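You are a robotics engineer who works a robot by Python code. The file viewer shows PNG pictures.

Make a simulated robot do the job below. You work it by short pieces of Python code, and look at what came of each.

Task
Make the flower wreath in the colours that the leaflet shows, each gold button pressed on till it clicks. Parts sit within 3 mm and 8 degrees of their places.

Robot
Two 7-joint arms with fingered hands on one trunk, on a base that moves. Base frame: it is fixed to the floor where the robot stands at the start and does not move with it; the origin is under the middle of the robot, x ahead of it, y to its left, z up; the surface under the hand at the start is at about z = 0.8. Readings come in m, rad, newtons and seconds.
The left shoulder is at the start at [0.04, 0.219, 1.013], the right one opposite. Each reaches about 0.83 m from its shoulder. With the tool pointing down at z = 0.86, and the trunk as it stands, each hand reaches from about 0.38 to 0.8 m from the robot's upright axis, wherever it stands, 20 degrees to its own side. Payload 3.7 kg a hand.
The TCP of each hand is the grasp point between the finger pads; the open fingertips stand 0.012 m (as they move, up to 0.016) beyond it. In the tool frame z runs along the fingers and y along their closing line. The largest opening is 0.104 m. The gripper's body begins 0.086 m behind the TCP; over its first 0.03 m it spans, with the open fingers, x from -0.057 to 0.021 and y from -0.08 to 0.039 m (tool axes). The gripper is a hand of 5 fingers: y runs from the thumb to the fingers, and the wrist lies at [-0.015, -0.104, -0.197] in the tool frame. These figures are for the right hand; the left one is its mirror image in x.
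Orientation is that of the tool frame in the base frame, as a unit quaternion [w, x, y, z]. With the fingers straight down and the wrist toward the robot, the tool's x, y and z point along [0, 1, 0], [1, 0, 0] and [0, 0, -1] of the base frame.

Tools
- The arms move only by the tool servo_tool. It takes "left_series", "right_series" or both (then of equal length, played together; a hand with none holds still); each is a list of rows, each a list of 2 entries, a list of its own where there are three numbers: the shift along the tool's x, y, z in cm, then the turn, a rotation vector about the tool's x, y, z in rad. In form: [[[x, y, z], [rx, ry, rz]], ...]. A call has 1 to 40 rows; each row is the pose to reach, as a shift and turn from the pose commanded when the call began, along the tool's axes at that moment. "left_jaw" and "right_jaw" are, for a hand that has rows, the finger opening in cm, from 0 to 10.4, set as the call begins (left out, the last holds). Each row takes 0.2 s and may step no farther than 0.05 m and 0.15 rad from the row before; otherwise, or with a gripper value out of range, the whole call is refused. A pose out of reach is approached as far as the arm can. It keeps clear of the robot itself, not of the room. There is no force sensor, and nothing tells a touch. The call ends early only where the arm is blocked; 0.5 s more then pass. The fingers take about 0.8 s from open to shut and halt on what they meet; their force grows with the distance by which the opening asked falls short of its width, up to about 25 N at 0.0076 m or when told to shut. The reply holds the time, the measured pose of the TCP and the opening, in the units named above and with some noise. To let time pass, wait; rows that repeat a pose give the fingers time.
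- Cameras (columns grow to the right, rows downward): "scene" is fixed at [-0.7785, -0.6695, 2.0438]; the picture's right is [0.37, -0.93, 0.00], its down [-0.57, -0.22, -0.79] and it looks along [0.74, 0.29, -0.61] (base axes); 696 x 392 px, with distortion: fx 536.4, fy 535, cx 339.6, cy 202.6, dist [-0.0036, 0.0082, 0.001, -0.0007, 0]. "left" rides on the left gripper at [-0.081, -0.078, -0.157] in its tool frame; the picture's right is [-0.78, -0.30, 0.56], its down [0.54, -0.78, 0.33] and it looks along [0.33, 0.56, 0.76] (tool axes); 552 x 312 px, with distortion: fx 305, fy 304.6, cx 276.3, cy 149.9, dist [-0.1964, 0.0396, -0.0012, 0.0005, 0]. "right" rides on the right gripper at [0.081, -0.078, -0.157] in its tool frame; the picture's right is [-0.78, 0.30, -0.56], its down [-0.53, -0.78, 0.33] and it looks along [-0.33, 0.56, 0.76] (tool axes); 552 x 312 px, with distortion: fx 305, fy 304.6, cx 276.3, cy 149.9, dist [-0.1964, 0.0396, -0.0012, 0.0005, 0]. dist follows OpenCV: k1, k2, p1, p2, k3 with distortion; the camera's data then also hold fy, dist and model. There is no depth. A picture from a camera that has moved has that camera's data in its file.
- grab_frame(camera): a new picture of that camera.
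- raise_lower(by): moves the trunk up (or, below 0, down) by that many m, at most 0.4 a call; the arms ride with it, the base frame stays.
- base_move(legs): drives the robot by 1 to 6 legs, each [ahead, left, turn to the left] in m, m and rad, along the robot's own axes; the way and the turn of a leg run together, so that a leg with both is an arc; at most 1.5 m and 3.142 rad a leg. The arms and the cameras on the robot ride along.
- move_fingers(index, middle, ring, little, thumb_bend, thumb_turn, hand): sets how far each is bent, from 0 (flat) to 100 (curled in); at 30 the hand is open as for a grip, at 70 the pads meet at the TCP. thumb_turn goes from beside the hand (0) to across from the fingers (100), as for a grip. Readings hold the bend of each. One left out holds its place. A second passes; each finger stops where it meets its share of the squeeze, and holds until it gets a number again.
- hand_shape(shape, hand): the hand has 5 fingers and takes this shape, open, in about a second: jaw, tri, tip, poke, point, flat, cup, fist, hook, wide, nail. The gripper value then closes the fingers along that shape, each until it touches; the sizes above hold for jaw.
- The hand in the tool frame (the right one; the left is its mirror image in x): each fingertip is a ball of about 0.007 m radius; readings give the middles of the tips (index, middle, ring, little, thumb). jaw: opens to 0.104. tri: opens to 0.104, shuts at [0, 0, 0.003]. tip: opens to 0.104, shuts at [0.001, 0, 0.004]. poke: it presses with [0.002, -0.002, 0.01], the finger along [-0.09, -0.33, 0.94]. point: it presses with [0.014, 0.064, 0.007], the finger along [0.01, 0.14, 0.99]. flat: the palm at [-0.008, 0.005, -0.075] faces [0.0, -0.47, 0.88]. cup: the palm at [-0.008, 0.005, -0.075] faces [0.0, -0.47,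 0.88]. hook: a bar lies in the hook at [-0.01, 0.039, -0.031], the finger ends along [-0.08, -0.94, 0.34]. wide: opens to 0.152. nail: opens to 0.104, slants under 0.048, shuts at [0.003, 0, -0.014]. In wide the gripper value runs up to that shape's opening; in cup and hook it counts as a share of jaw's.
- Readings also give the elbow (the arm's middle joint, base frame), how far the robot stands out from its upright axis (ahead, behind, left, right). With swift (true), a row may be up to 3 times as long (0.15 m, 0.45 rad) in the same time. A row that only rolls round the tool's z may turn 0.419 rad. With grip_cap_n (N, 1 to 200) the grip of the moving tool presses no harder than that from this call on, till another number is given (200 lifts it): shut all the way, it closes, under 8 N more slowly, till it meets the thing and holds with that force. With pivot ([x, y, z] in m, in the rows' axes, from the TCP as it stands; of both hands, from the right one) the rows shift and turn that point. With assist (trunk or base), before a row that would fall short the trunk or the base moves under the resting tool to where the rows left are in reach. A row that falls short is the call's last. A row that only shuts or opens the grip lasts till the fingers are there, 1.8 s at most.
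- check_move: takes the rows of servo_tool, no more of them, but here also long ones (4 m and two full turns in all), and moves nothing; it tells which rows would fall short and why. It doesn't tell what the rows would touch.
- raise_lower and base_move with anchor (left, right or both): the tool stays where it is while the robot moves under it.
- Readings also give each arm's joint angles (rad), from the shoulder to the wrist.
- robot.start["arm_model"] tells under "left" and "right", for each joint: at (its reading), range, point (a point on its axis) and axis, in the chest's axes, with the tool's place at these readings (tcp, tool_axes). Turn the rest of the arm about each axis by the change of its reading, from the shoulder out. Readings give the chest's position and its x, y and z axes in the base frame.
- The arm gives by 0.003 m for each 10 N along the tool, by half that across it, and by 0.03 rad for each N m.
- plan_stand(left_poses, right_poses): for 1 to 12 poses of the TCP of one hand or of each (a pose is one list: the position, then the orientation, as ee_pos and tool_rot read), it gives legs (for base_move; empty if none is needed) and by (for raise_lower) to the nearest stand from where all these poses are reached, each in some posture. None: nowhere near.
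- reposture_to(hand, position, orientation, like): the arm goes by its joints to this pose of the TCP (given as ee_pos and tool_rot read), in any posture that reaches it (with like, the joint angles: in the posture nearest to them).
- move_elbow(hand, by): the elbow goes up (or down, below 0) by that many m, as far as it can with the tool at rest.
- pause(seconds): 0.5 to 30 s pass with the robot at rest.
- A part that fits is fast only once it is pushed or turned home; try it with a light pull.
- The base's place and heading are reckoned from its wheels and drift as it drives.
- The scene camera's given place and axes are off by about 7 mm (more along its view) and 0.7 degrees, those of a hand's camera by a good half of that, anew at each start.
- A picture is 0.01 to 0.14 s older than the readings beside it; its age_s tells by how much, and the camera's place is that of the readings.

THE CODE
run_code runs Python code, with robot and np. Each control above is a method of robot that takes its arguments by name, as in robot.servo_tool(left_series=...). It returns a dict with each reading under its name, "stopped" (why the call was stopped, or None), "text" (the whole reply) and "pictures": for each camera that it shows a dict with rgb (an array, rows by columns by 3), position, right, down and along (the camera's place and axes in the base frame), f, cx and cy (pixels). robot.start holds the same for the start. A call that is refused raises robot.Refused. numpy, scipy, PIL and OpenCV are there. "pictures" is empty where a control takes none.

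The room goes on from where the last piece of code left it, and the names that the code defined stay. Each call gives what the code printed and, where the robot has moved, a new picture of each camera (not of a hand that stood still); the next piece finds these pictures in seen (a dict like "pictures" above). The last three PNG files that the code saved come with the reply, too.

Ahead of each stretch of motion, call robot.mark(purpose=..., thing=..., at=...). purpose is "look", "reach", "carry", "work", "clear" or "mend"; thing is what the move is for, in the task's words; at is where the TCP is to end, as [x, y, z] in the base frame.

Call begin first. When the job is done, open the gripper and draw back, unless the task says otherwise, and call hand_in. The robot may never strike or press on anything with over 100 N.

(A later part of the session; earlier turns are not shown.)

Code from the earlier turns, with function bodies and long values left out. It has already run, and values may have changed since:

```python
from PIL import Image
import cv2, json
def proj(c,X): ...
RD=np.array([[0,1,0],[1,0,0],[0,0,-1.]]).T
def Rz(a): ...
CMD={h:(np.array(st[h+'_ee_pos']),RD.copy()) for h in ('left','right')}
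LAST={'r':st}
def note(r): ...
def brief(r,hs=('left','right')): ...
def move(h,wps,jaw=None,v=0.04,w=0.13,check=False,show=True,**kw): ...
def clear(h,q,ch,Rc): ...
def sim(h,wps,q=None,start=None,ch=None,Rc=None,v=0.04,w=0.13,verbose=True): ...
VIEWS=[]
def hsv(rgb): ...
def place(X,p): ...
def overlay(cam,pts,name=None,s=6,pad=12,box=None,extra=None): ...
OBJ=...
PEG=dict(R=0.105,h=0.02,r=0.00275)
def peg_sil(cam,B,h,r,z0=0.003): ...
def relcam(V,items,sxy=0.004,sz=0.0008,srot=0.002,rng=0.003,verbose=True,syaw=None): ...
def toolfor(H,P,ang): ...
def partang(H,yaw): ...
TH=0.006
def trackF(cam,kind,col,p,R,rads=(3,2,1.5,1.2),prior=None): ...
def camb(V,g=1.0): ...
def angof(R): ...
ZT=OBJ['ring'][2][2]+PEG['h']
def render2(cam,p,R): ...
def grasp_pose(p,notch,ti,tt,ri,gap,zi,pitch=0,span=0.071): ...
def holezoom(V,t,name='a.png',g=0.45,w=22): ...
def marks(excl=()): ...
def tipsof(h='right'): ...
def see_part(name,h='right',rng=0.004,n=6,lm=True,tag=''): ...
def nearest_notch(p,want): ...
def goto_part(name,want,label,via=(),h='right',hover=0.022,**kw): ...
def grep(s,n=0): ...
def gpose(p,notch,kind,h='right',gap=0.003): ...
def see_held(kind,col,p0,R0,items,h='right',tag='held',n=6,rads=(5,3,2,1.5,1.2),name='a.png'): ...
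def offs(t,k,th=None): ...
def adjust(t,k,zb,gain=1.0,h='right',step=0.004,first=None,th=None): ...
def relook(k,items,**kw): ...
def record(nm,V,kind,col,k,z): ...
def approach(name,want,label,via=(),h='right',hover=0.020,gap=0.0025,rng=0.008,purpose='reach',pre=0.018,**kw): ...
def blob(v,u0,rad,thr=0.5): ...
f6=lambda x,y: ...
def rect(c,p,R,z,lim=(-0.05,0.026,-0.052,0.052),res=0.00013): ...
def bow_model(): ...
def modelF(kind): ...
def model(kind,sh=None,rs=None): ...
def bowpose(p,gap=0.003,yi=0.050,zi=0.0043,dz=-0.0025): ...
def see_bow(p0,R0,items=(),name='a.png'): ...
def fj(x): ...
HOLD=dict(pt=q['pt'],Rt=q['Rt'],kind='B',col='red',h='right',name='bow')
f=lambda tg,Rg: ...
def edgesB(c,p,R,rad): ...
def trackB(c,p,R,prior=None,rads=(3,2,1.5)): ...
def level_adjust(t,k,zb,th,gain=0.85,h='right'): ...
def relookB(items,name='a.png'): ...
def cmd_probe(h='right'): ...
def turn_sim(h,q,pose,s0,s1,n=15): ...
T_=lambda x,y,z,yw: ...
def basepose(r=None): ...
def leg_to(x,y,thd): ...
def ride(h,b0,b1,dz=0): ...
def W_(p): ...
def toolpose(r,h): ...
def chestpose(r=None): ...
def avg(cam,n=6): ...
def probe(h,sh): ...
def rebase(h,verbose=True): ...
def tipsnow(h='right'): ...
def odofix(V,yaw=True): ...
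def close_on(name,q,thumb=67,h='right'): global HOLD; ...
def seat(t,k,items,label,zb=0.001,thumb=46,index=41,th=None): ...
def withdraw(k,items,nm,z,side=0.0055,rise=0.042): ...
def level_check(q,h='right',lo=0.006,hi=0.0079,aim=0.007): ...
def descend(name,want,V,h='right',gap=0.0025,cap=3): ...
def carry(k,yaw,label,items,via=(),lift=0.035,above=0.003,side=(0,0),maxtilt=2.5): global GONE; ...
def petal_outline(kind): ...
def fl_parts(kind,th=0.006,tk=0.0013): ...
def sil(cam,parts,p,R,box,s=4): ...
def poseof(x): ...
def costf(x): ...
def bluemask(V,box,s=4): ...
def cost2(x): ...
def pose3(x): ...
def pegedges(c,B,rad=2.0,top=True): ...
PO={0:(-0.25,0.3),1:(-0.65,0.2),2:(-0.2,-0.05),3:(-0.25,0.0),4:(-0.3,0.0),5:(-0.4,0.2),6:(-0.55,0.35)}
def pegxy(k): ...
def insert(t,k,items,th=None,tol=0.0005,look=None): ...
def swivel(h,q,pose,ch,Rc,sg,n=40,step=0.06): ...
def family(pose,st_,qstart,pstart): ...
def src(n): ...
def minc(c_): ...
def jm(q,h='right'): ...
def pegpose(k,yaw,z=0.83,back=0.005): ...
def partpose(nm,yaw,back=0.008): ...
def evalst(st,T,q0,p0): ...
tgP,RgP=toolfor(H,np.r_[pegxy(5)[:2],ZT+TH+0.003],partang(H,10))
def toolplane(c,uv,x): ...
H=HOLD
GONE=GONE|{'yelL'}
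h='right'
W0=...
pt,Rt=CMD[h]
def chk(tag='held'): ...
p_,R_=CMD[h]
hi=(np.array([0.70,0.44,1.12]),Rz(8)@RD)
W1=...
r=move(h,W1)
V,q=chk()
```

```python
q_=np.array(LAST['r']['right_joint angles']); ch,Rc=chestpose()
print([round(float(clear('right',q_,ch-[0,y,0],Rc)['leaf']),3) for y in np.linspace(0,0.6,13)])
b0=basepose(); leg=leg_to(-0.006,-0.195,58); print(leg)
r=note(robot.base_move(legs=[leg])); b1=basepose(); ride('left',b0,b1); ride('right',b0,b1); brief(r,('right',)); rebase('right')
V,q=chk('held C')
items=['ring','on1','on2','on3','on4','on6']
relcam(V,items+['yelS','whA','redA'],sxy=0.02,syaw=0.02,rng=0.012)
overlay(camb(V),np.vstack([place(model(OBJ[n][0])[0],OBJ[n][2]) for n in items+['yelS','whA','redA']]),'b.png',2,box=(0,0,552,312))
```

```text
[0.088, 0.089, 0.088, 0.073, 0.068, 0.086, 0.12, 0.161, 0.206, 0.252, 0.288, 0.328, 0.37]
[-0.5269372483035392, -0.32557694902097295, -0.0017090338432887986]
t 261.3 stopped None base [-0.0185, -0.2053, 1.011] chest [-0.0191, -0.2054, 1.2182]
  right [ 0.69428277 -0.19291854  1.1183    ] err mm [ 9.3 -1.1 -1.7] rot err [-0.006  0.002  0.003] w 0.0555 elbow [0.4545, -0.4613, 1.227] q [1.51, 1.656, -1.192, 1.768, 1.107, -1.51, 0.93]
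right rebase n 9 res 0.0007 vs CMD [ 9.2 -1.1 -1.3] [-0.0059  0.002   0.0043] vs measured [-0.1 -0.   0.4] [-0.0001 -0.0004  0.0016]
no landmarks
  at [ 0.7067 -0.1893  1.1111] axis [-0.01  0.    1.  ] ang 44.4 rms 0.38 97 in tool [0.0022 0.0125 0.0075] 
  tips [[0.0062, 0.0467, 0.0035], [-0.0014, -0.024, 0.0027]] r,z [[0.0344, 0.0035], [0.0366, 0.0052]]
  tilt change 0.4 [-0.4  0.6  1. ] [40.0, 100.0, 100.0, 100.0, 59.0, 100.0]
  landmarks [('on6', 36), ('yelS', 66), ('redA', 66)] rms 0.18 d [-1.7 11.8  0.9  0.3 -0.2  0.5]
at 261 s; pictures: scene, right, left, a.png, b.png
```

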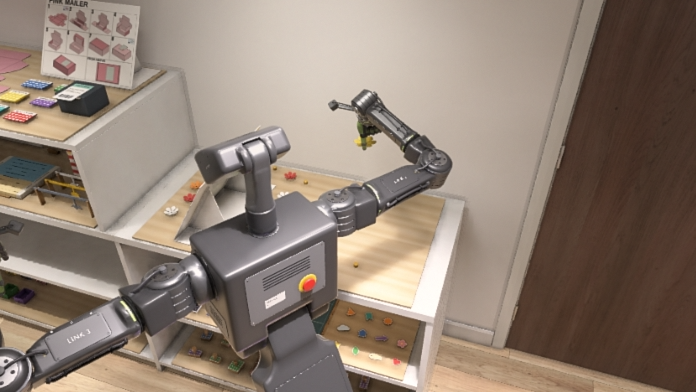

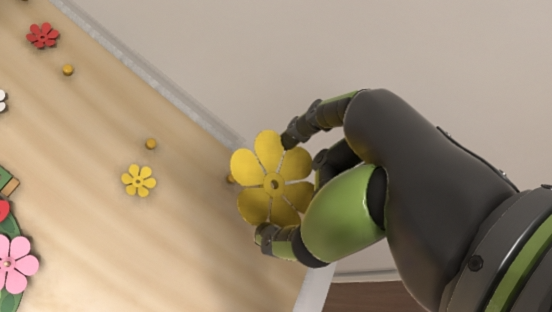

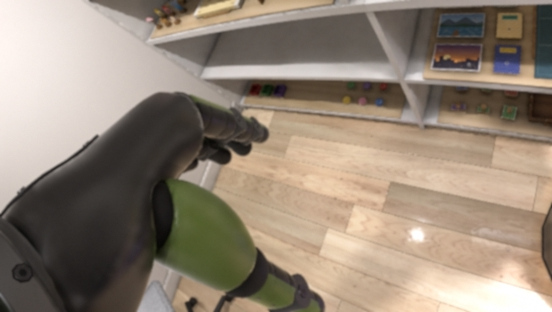

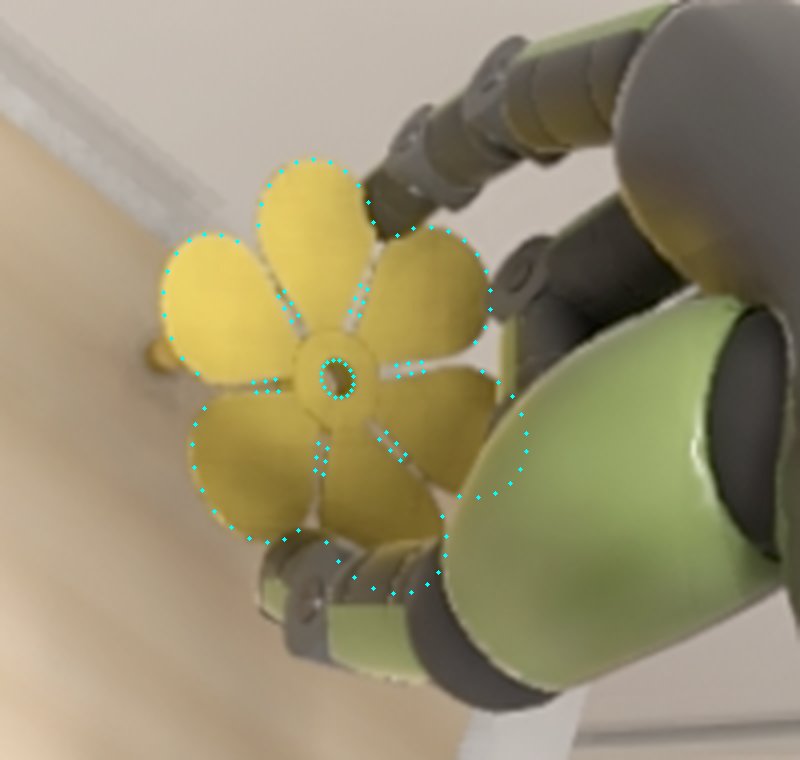

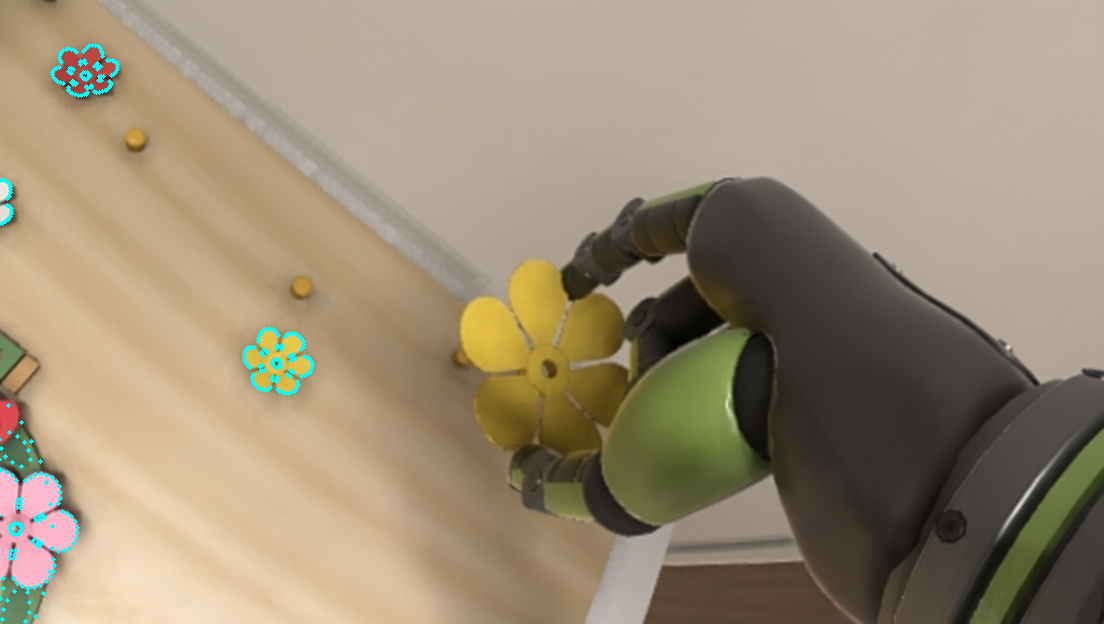

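```python
odofix(V)
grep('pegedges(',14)
print(PO)
```

```text
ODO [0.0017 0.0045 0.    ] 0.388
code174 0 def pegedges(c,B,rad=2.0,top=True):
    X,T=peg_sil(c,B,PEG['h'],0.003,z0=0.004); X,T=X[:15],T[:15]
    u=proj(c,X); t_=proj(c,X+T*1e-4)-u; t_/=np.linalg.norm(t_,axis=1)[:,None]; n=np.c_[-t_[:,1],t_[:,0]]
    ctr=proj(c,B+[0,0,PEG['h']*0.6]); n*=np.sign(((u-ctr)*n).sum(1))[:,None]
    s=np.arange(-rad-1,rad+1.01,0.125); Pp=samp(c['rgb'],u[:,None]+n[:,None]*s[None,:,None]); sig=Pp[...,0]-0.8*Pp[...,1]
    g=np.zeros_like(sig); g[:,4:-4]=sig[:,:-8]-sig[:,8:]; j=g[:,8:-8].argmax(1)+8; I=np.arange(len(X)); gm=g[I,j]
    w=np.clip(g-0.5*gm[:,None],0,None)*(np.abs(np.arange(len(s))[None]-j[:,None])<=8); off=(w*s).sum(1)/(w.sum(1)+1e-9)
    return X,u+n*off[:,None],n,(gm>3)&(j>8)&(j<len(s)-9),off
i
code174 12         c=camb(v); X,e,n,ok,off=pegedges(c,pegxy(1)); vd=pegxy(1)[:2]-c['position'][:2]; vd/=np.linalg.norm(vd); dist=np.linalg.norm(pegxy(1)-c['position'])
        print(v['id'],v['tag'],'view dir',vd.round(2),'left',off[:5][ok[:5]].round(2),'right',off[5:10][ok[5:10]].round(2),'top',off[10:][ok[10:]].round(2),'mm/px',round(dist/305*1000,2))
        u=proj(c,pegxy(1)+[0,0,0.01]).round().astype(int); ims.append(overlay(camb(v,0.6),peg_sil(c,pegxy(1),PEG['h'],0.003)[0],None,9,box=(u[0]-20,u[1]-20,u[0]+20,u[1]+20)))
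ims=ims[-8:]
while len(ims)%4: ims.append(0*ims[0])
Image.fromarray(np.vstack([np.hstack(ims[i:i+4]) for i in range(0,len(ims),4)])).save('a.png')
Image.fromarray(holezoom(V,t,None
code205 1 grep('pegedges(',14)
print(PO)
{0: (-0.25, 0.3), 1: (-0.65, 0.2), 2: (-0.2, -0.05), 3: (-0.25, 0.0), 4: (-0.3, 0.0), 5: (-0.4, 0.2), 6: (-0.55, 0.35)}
at 261 s; pictures: none, as the robot has not moved
```

```python
H=HOLD; H.update(pt=np.array([0.0024,0.0121,0.0069]),Rt=q['Rt']); k=5
ang=partang(H,15); P=np.r_[pegxy(k)[:2],ZT+TH+0.003]; tg,Rg=toolfor(H,P,ang); print(tg,angof(Rg@RD.T),ang)
wp=tg+[0.03,-0.035,0.03]
W=[(wp+[0.03,-0.012,0.03],Rg,0.045),(wp,Rg,0.025)]
qq,e,w=sim('right',W+[(tg,Rg),(tg-[0,0,0.025],Rg)])
robot.mark(purpose='carry',thing='large yellow flower',at=tg.tolist())
r=move('right',W); V,q=chk('near P5')
relcam(V,items); c=camb(V); X,e,n,ok,off=pegedges(c,pegxy(5)); vd=pegxy(5)[:2]-c['position'][:2]; vd/=np.linalg.norm(vd)
print('view dir',vd.round(2),'left',off[:5][ok[:5]].round(2),'right',off[5:10][ok[5:10]].round(2),'top',off[10:][ok[10:]].round(2),'mm/px',np.linalg.norm(pegxy(5)-c['position'])/305*1000)
u=proj(c,pegxy(5)+[0,0,0.01]).round().astype(int); overlay(camb(V,0.7),peg_sil(c,pegxy(5),PEG['h'],0.003)[0],'b.png',14,box=(u[0]-25,u[1]-25,u[0]+25,u[1]+25))
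```

```text
[ 0.4483561  -0.06994403  0.85441407] 25.79423650828382 62.191476429678616
right err 0.0 {'leaf': 0.252, 'wall': 0.196, 'box': 0.645, 'body': 0.116, 'table': 0.114, 'cam': 0.059} q [ 1.04  1.26 -1.77  2.25  0.31 -1.31  1.92] elbow [ 0.494 -0.356  1.158]
t 264.1 stopped None base [-0.0184, -0.2053, 1.011] chest [-0.0194, -0.2038, 1.2183]
  right [ 0.47710524 -0.10448791  0.8852    ] err mm [-1.3  0.5  0.8] rot err [-0.001  0.001 -0.001] w 0.0557 elbow [0.4734, -0.4237, 1.1979] q [1.063, 1.508, -1.641, 2.361, 0.442, -1.241, 1.749]
no landmarks
  at [ 0.488  -0.0967  0.8775] axis [-0.007  0.011  1.   ] ang 61.8 rms 0.3 90 in tool [0.0024 0.0123 0.0066] 
  tips [[0.0064, 0.046, 0.004], [-0.0013, -0.0241, 0.0029]] r,z [[0.034, 0.0021], [0.0365, 0.0042]]
  tilt change 0.8 [-0.   0.2 -0.3] [40.0, 100.0, 100.0, 100.0, 59.0, 100.0]
  landmarks [('ring', 83), ('on2', 17), ('on3', 41), ('on4', 110), ('on6', 102)] rms 0.25 d [-0.5  0.2  0.5  0.5 -0.6 -4.7]
view dir [1. 0.] left [-0.7  -0.47 -0.47 -0.03 -0.24] right [-0.38 -0.42  0.    0.09  0.08] top [0.57 0.45 0.51 0.31 0.28] mm/px 0.8053361896664164
at 264 s; pictures: scene, right, a.png, b.png
```

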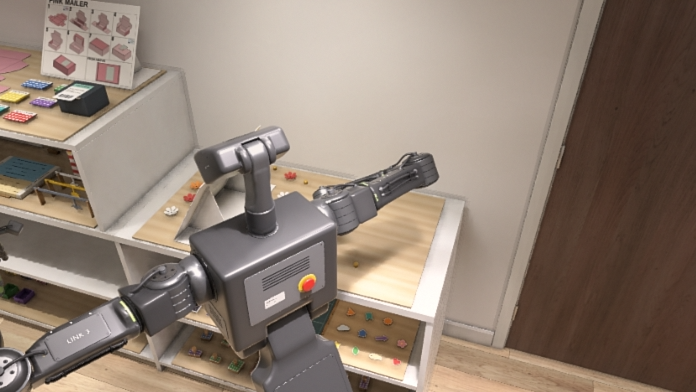

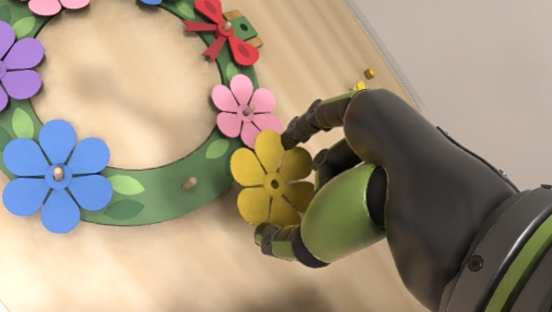

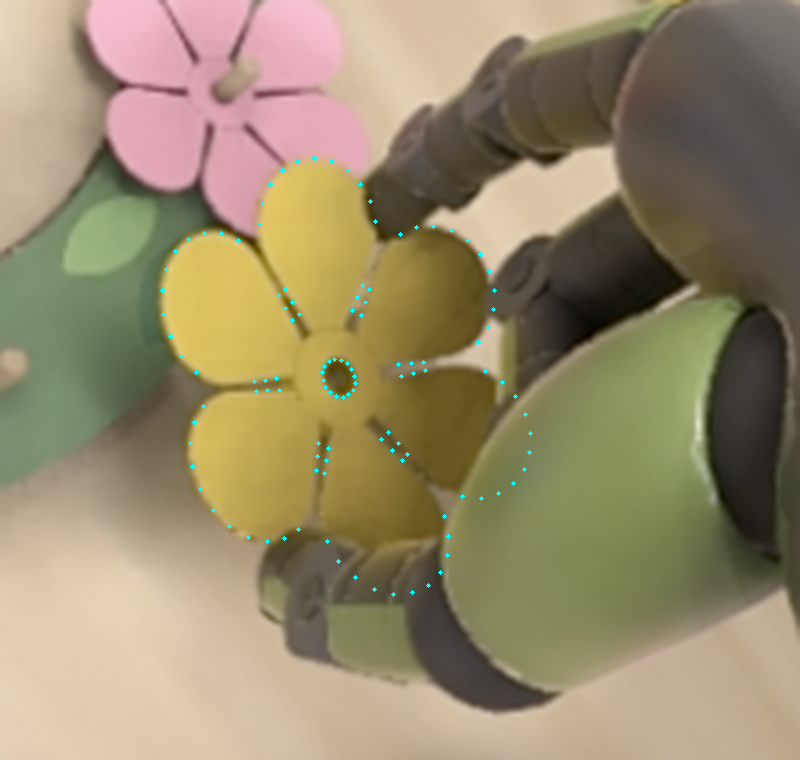

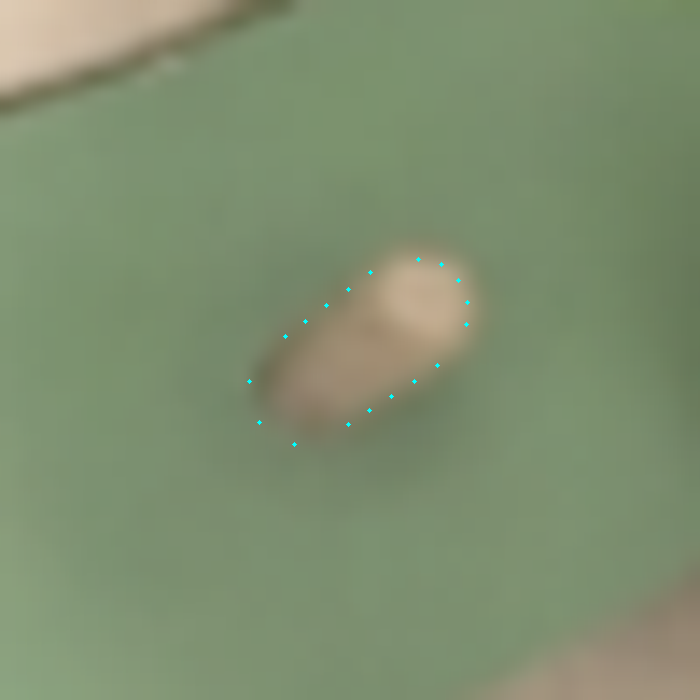

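```python
relcam(V,items,sxy=0.02,syaw=0.02); c=camb(V); X,e,n,ok,off=pegedges(c,pegxy(5)); print(off.round(2))
odofix(V); PO[5]=(-0.2,0.15)
H.update(pt=q['pt'],Rt=q['Rt']); P=np.r_[pegxy(k)[:2],ZT+TH+0.003]; tg,Rg=toolfor(H,P,ang)
r=move('right',[(tg+[0.004,-0.005,0.011],Rg,0.025),(tg,Rg,0.007)]); V,t=relook(5,items)
if t is not None: H.update(pt=t['pt'],Rt=t['Rt'])
```

```text
landmarks [('ring', 83), ('on2', 17), ('on3', 41), ('on4', 112), ('on6', 102)] rms 0.25 d [-0.6  0.2  0.5  0.3 -1.1 -5.5]
[-0.7  -0.47 -0.47 -0.02 -0.23 -0.38 -0.41  0.07  0.1  -0.    0.48  0.36  0.41  0.27  0.25]
  ODO [0.0016 0.0073 0.    ] 0.076
t 265.4 stopped None base [-0.0184, -0.2053, 1.011] chest [-0.0195, -0.2033, 1.2185]
  right [ 0.44870631 -0.06884606  0.8535    ] err mm [ 0.2  1.3 -0.6] rot err [-0.001 -0.002  0.003] w 0.0557 elbow [0.4873, -0.3797, 1.1687] q [1.063, 1.321, -1.728, 2.307, 0.356, -1.316, 1.874]
  landmarks [('ring', 73), ('on3', 101), ('on4', 113), ('on6', 60)] rms 0.24 d [ 0.4 -0.2  0.1 -0.3 -1.2  0.1]
  hub-peg [ 1.33  0.67 28.33] bottom [ 1.44  0.74 22.33] rigid [ 0.88  0.71 28.99] axis [-0.018 -0.011  1.   ] rms 0.32 87 tips [(0.0337, 30.7, 0.0022), (0.0369, 29.4, 0.0055)]
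   in-hand shift mm [-0.24  0.4   0.65] tilt change 1.08 ang 62.6
at 265 s; pictures: scene, right, a.png
```

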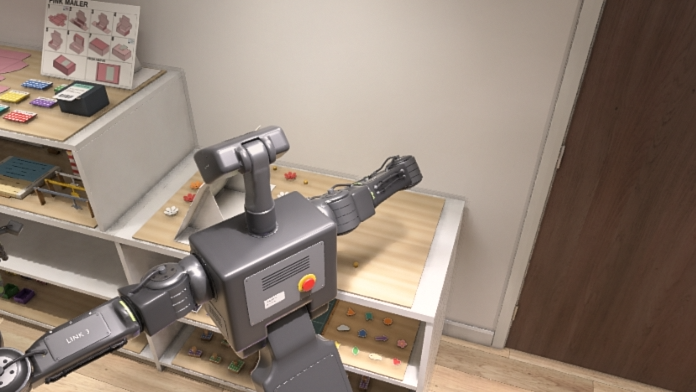

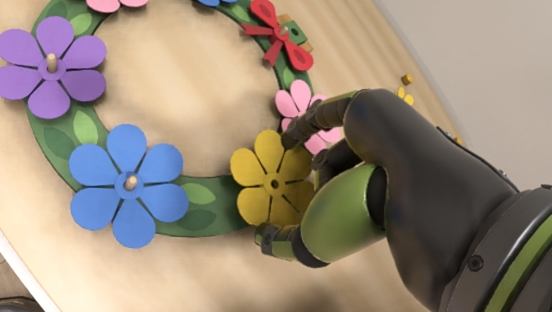

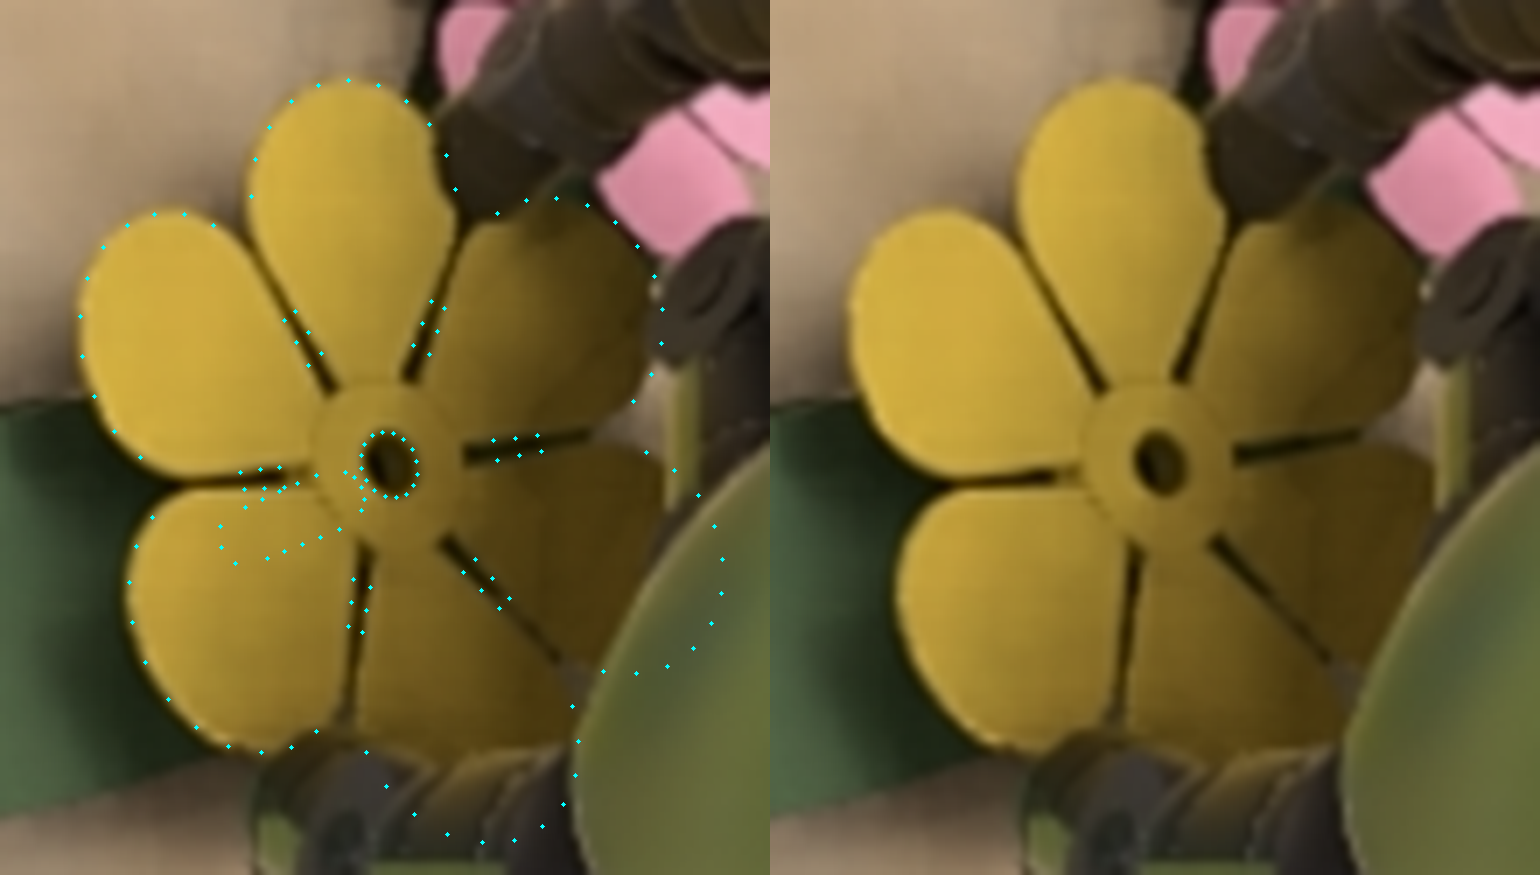

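```python
V,t=insert(t,5,items)
```

```text
landmarks [('ring', 74), ('on3', 102), ('on4', 115), ('on6', 66)] rms 0.24 d [ 0.8 -0.   0.5 -0.  -1.2 -0.1]
  hub-peg [ 0.78 -0.12 28.85] bottom [ 0.88 -0.04 22.85] rigid [ 0.66 -0.1  29.07] axis [-0.015 -0.012  1.   ] rms 0.28 88 tips [(0.0332, 31.0, 0.0021), (0.0374, 29.2, 0.0053)]
   in-hand shift mm [-0.07  0.1   0.22] tilt change 0.15 ang 62.7
  landmarks [('ring', 71), ('on3', 103), ('on4', 113), ('on6', 65)] rms 0.23 d [ 0.6 -0.3  0.1  0.  -0.2 -0.6]
  hub-peg [-0.39  0.07 27.25] bottom [-0.28  0.15 21.25] rigid [-0.44  0.06 27.33] axis [-0.018 -0.014  1.   ] rms 0.29 87 tips [(0.0335, 31.1, 0.0024), (0.037, 29.0, 0.0058)]
   in-hand shift mm [-0.01  0.05  0.08] tilt change 0.17 ang 62.7
  landmarks [('ring', 65), ('on3', 101), ('on4', 115), ('on6', 60)] rms 0.25 d [ 0.4  0.3  0.2  0.3 -0.2 -0.1]
  hub-peg [ 0.11 -0.08 24.2 ] bottom [ 0.21 -0.01 18.2 ] rigid [ 0.07 -0.05 24.26] axis [-0.017 -0.012  1.   ] rms 0.27 91 tips [(0.0334, 30.1, 0.0024), (0.0372, 29.9, 0.0056)]
   in-hand shift mm [-0.04  0.02  0.07] tilt change 0.1 ang 62.6
ENTERED
at 267 s; pictures: scene, right, a.png
```

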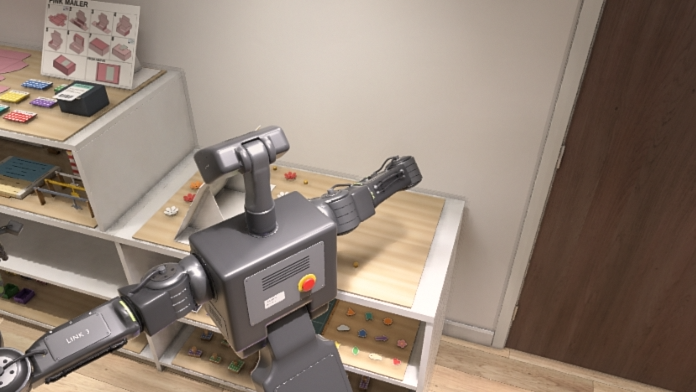

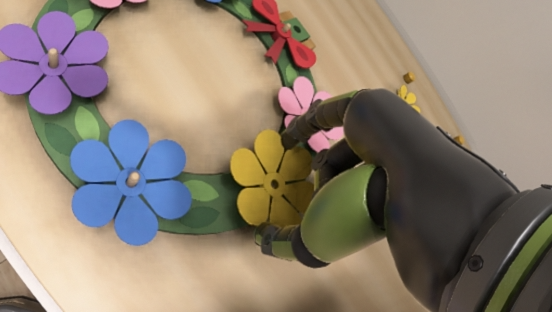

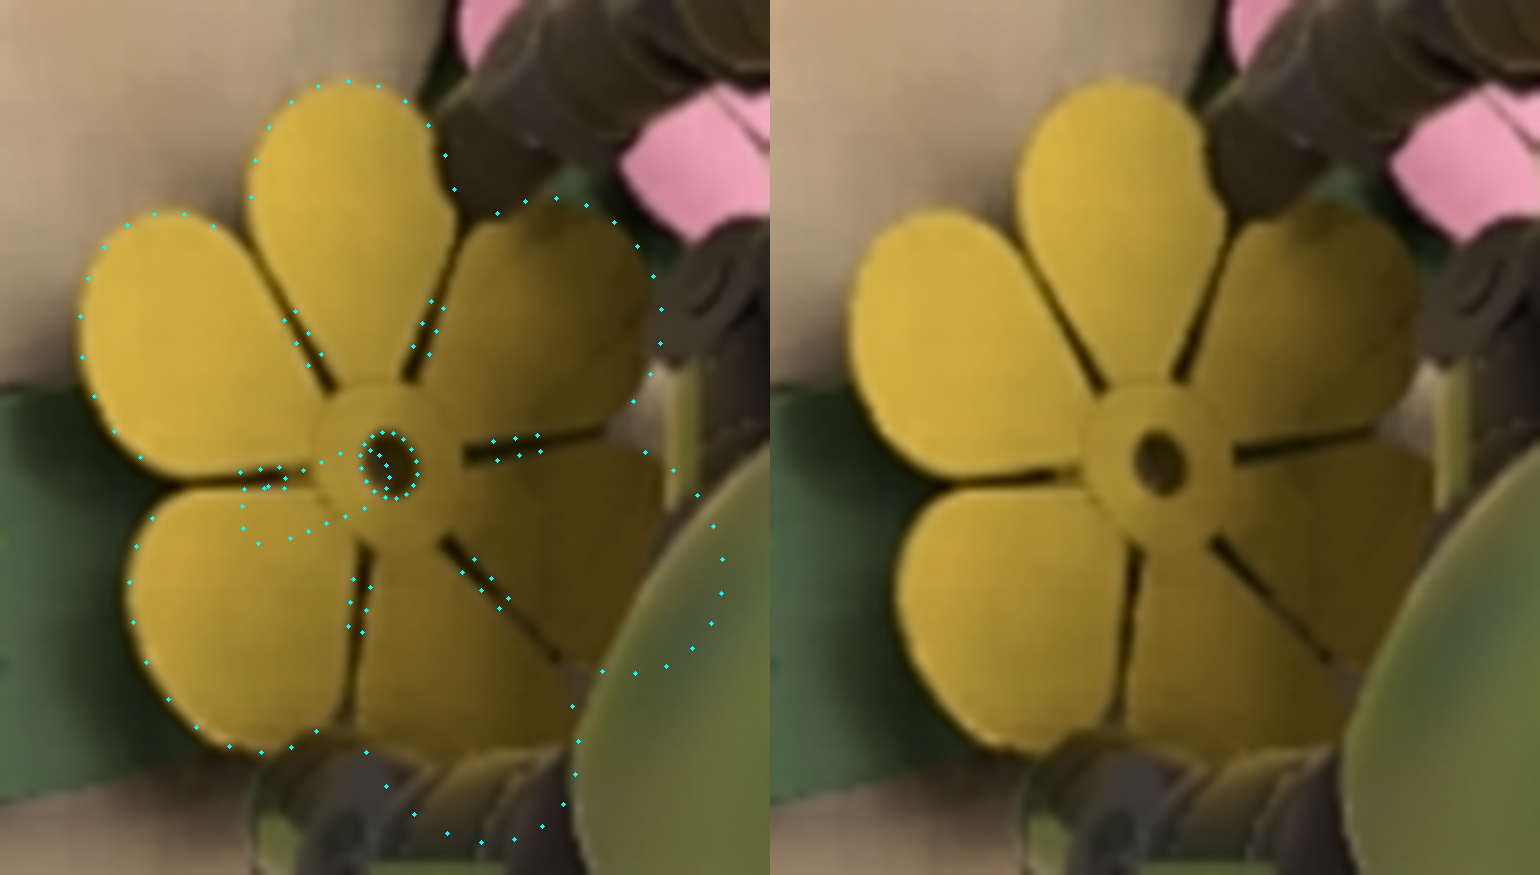

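```python
V,q=seat(t,5,items,'large yellow flower',thumb=44,index=40)
if q is not None and abs(q['p'][2]-0.824)<0.002:
    V,da=withdraw(5,items,'on5',0.824,side=0.0045); print(da)
```

```text
landmarks [('ring', 51), ('on3', 90), ('on4', 113), ('on6', 55)] rms 0.25 d [ 0.6 -0.3  0.5 -0.3 -0.7 -0.3]
  hub-peg [-0.27 -0.19  8.91] bottom [-0.44  0.21  2.93] rigid [ 0.37 -0.73  7.83] axis [ 0.027 -0.067  0.997] rms 0.35 90 tips [(0.0338, 29.7, 0.0013), (0.0368, 29.8, 0.0039)]
   in-hand shift mm [ 0.79 -0.34 -1.07] tilt change 3.95 ang 62.7
  open 269.5 [0.0055, 0.0457, 0.0041] [0.0004, -0.0385, 0.0034]
  at [ 0.4576 -0.0628  0.8261] axis [-0.038 -0.021  0.999] ang 58.4 rms 0.28 99 in tool [0.0033 0.0116 0.007 ] 
  tips [[0.0045, 0.046, 0.0043], [-0.0002, -0.0399, 0.0036]] r,z [[0.0344, 0.0008], [0.0514, 0.0063]]
  rel peg [-0.75 -0.15  8.35]
at 270 s; pictures: scene, right, b.png
```

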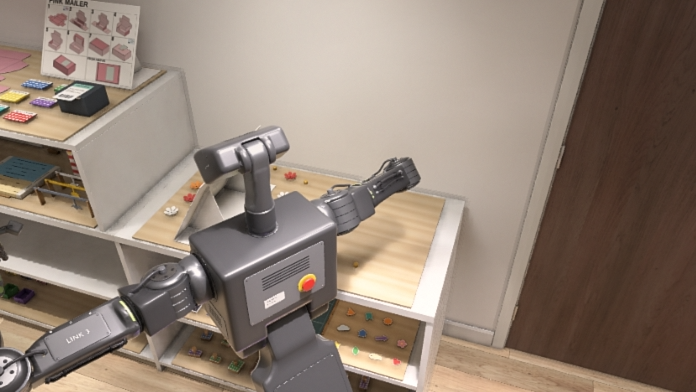

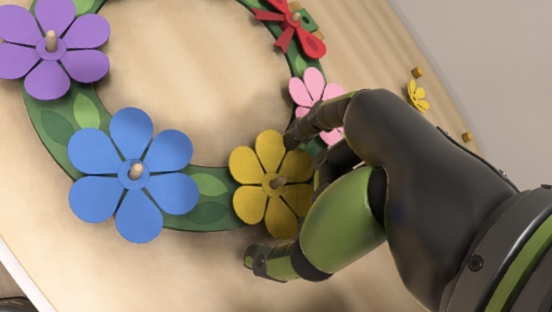

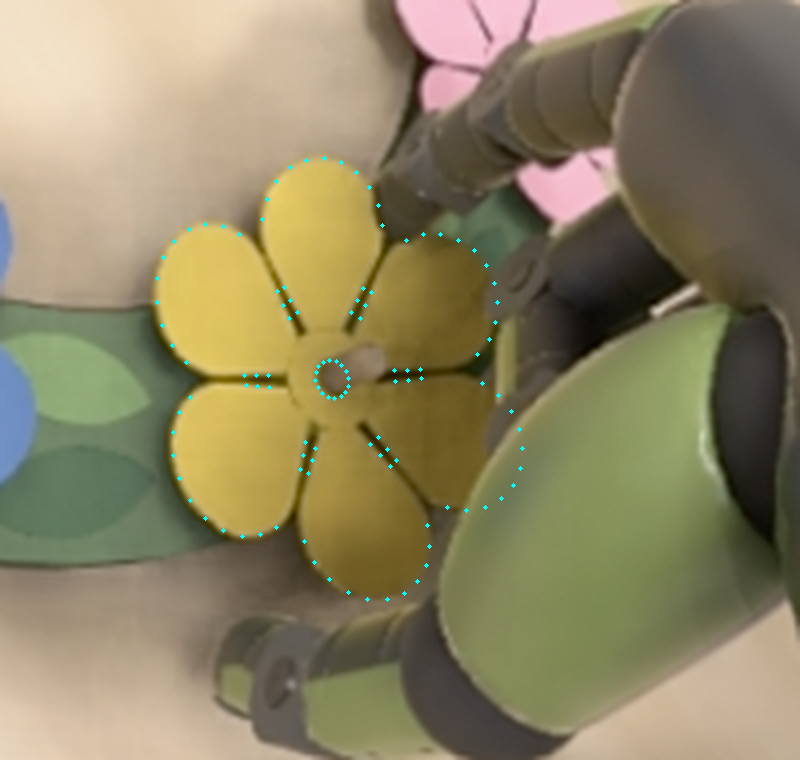

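```python
p_,R_=CMD['right']
r=move('right',[(p_+R_[:,0]*0.0022+R_[:,1]*0.0004,R_)],show=False)
V,q=see_held('L','yellow',q['p'],q['R'],items,name='b.png'); print(((q['p']-pegxy(5))*1000).round(2))
if abs(angof(q['R'])-62.2)<2.5:
    V,da=withdraw(5,items,'on5',0.824,side=0.0045); print(da)
    qf=trackF(camb(V),'L','yellow',OBJ['on5'][2][:3],Rz(2.2)); print(((qf['p']-pegxy(5))*1000).round(2),qf['R'][:,2].round(3))
```

```text
at [ 0.4577 -0.0627  0.8259] axis [-0.025  0.007  1.   ] ang 62.4 rms 0.3 90 in tool [0.0005 0.0113 0.0065] 
  tips [[0.0045, 0.046, 0.0043], [0.0003, -0.043, 0.0037]] r,z [[0.035, 0.0012], [0.0542, 0.0046]]
[-0.65 -0.12  8.18]
  on5 [ 0.1  -0.35  6.35] 2.0 0.27 111
0.2104311988865213
[-0.37 -0.25  7.23] [-0.008  0.002  1.   ]
at 272 s; pictures: scene, right, b.png, c.png
```

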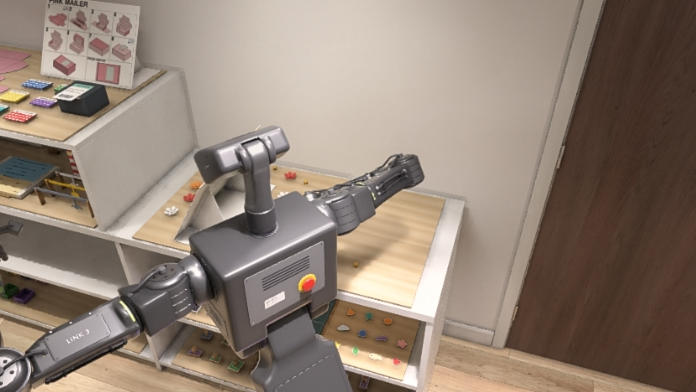

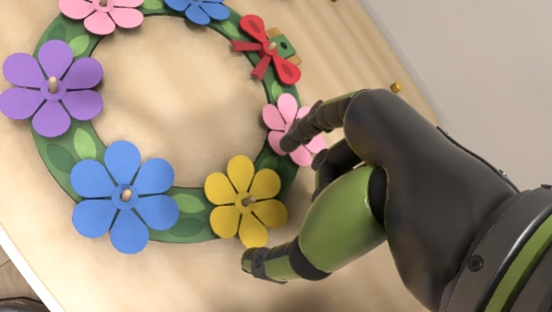

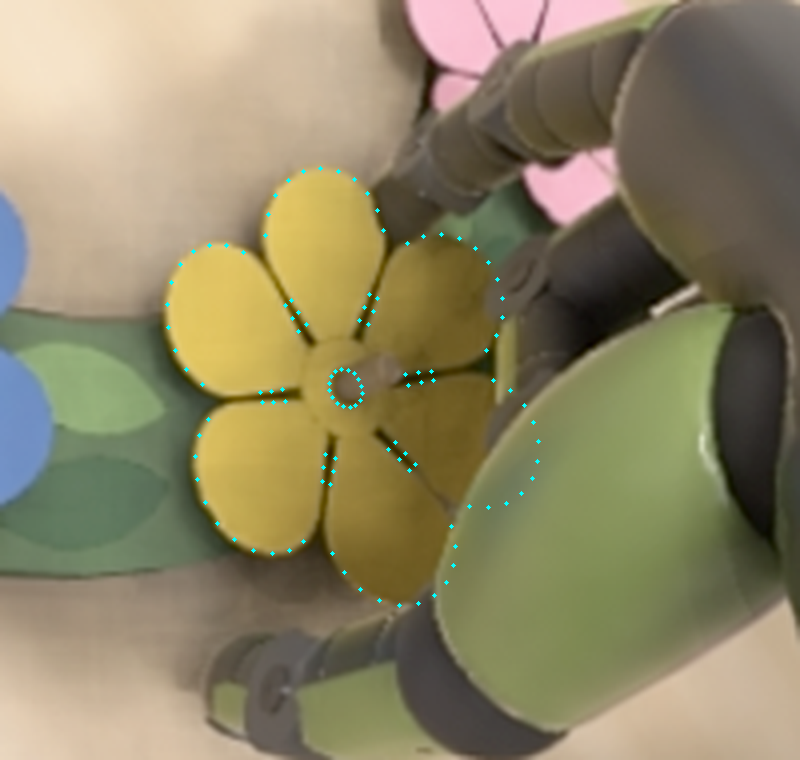

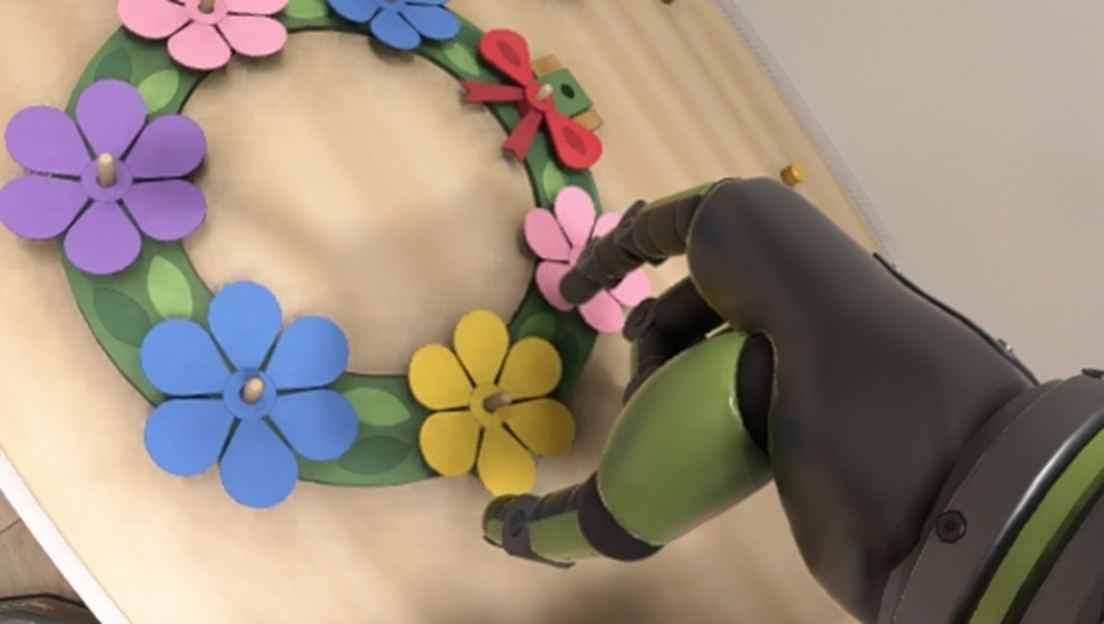

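```python
items=['ring','on1','on2','on3','on4','on5','on6']
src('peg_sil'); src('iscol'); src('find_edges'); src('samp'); print(PEG)
ims=[];cand=[]
for V_ in VIEWS[60:]:
    if V_['h']!='right' or 'd' not in V_: continue
    c_=camb(V_)
    for k_ in range(7):
        P_=pegxy(k_)+[0,0,PEG['h']]; v=P_-c_['position']; dist=np.linalg.norm(v); u=proj(c_,P_)
        if dist<0.24 and v@c_['along']/dist>0.7 and 15<u[0]<235 and 15<u[1]<297: cand.append((V_['id'],k_,round(dist,3)))
import collections; print(collections.Counter([c[1] for c in cand]))
sel=[c for c in cand if VIEWS[c[0]]['tag'].startswith(('placed','near'))]
for i,k_,d_ in sel[:24]:
    c_=camb(VIEWS[i],0.8); u=proj(c_,pegxy(k_)+[0,0,0.015]).round().astype(int); im=overlay(c_,peg_sil(c_,pegxy(k_),PEG['h'],0.003,z0=0.008)[0],None,8,box=(u[0]-15,u[1]-15,u[0]+15,u[1]+15))
    cv2.putText(im,'%d P%d'%(i,k_),(4,16),0,0.55,(0,0,0),2); ims.append(im)
while len(ims)%6: ims.append(0*ims[0])
Image.fromarray(np.vstack([np.hstack(ims[i:i+6]) for i in range(0,len(ims),6)])).save('a.png')
```

```text
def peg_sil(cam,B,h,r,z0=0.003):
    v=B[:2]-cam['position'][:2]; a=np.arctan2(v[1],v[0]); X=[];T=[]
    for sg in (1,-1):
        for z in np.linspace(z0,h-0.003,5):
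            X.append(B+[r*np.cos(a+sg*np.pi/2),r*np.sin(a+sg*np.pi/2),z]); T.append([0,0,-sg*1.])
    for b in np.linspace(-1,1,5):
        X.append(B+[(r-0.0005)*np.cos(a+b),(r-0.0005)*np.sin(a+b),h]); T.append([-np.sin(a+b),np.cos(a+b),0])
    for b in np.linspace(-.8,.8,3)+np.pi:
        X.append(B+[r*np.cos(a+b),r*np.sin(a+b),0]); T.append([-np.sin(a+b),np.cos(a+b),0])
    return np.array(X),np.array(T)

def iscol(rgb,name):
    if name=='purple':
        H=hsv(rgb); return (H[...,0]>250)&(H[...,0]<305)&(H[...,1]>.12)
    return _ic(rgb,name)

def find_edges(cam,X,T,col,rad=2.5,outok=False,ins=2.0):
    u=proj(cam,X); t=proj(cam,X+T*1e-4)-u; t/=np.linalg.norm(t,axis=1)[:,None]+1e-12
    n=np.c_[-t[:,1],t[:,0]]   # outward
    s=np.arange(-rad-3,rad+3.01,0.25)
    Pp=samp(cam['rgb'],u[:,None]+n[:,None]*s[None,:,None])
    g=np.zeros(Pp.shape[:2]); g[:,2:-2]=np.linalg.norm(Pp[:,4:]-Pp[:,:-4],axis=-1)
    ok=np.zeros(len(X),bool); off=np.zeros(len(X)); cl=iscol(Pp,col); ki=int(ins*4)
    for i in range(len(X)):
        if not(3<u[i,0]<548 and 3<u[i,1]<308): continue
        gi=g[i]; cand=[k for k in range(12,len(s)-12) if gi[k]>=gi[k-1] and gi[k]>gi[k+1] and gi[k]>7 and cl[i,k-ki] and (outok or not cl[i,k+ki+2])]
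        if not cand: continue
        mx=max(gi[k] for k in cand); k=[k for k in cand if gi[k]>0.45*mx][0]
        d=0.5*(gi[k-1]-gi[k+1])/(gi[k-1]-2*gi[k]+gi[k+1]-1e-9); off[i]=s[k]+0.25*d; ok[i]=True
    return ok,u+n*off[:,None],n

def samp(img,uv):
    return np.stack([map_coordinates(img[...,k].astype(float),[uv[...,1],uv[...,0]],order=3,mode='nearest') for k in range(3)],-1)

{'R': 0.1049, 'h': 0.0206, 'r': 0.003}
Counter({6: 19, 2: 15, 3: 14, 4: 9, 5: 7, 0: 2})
at 272 s; pictures: a.png
```

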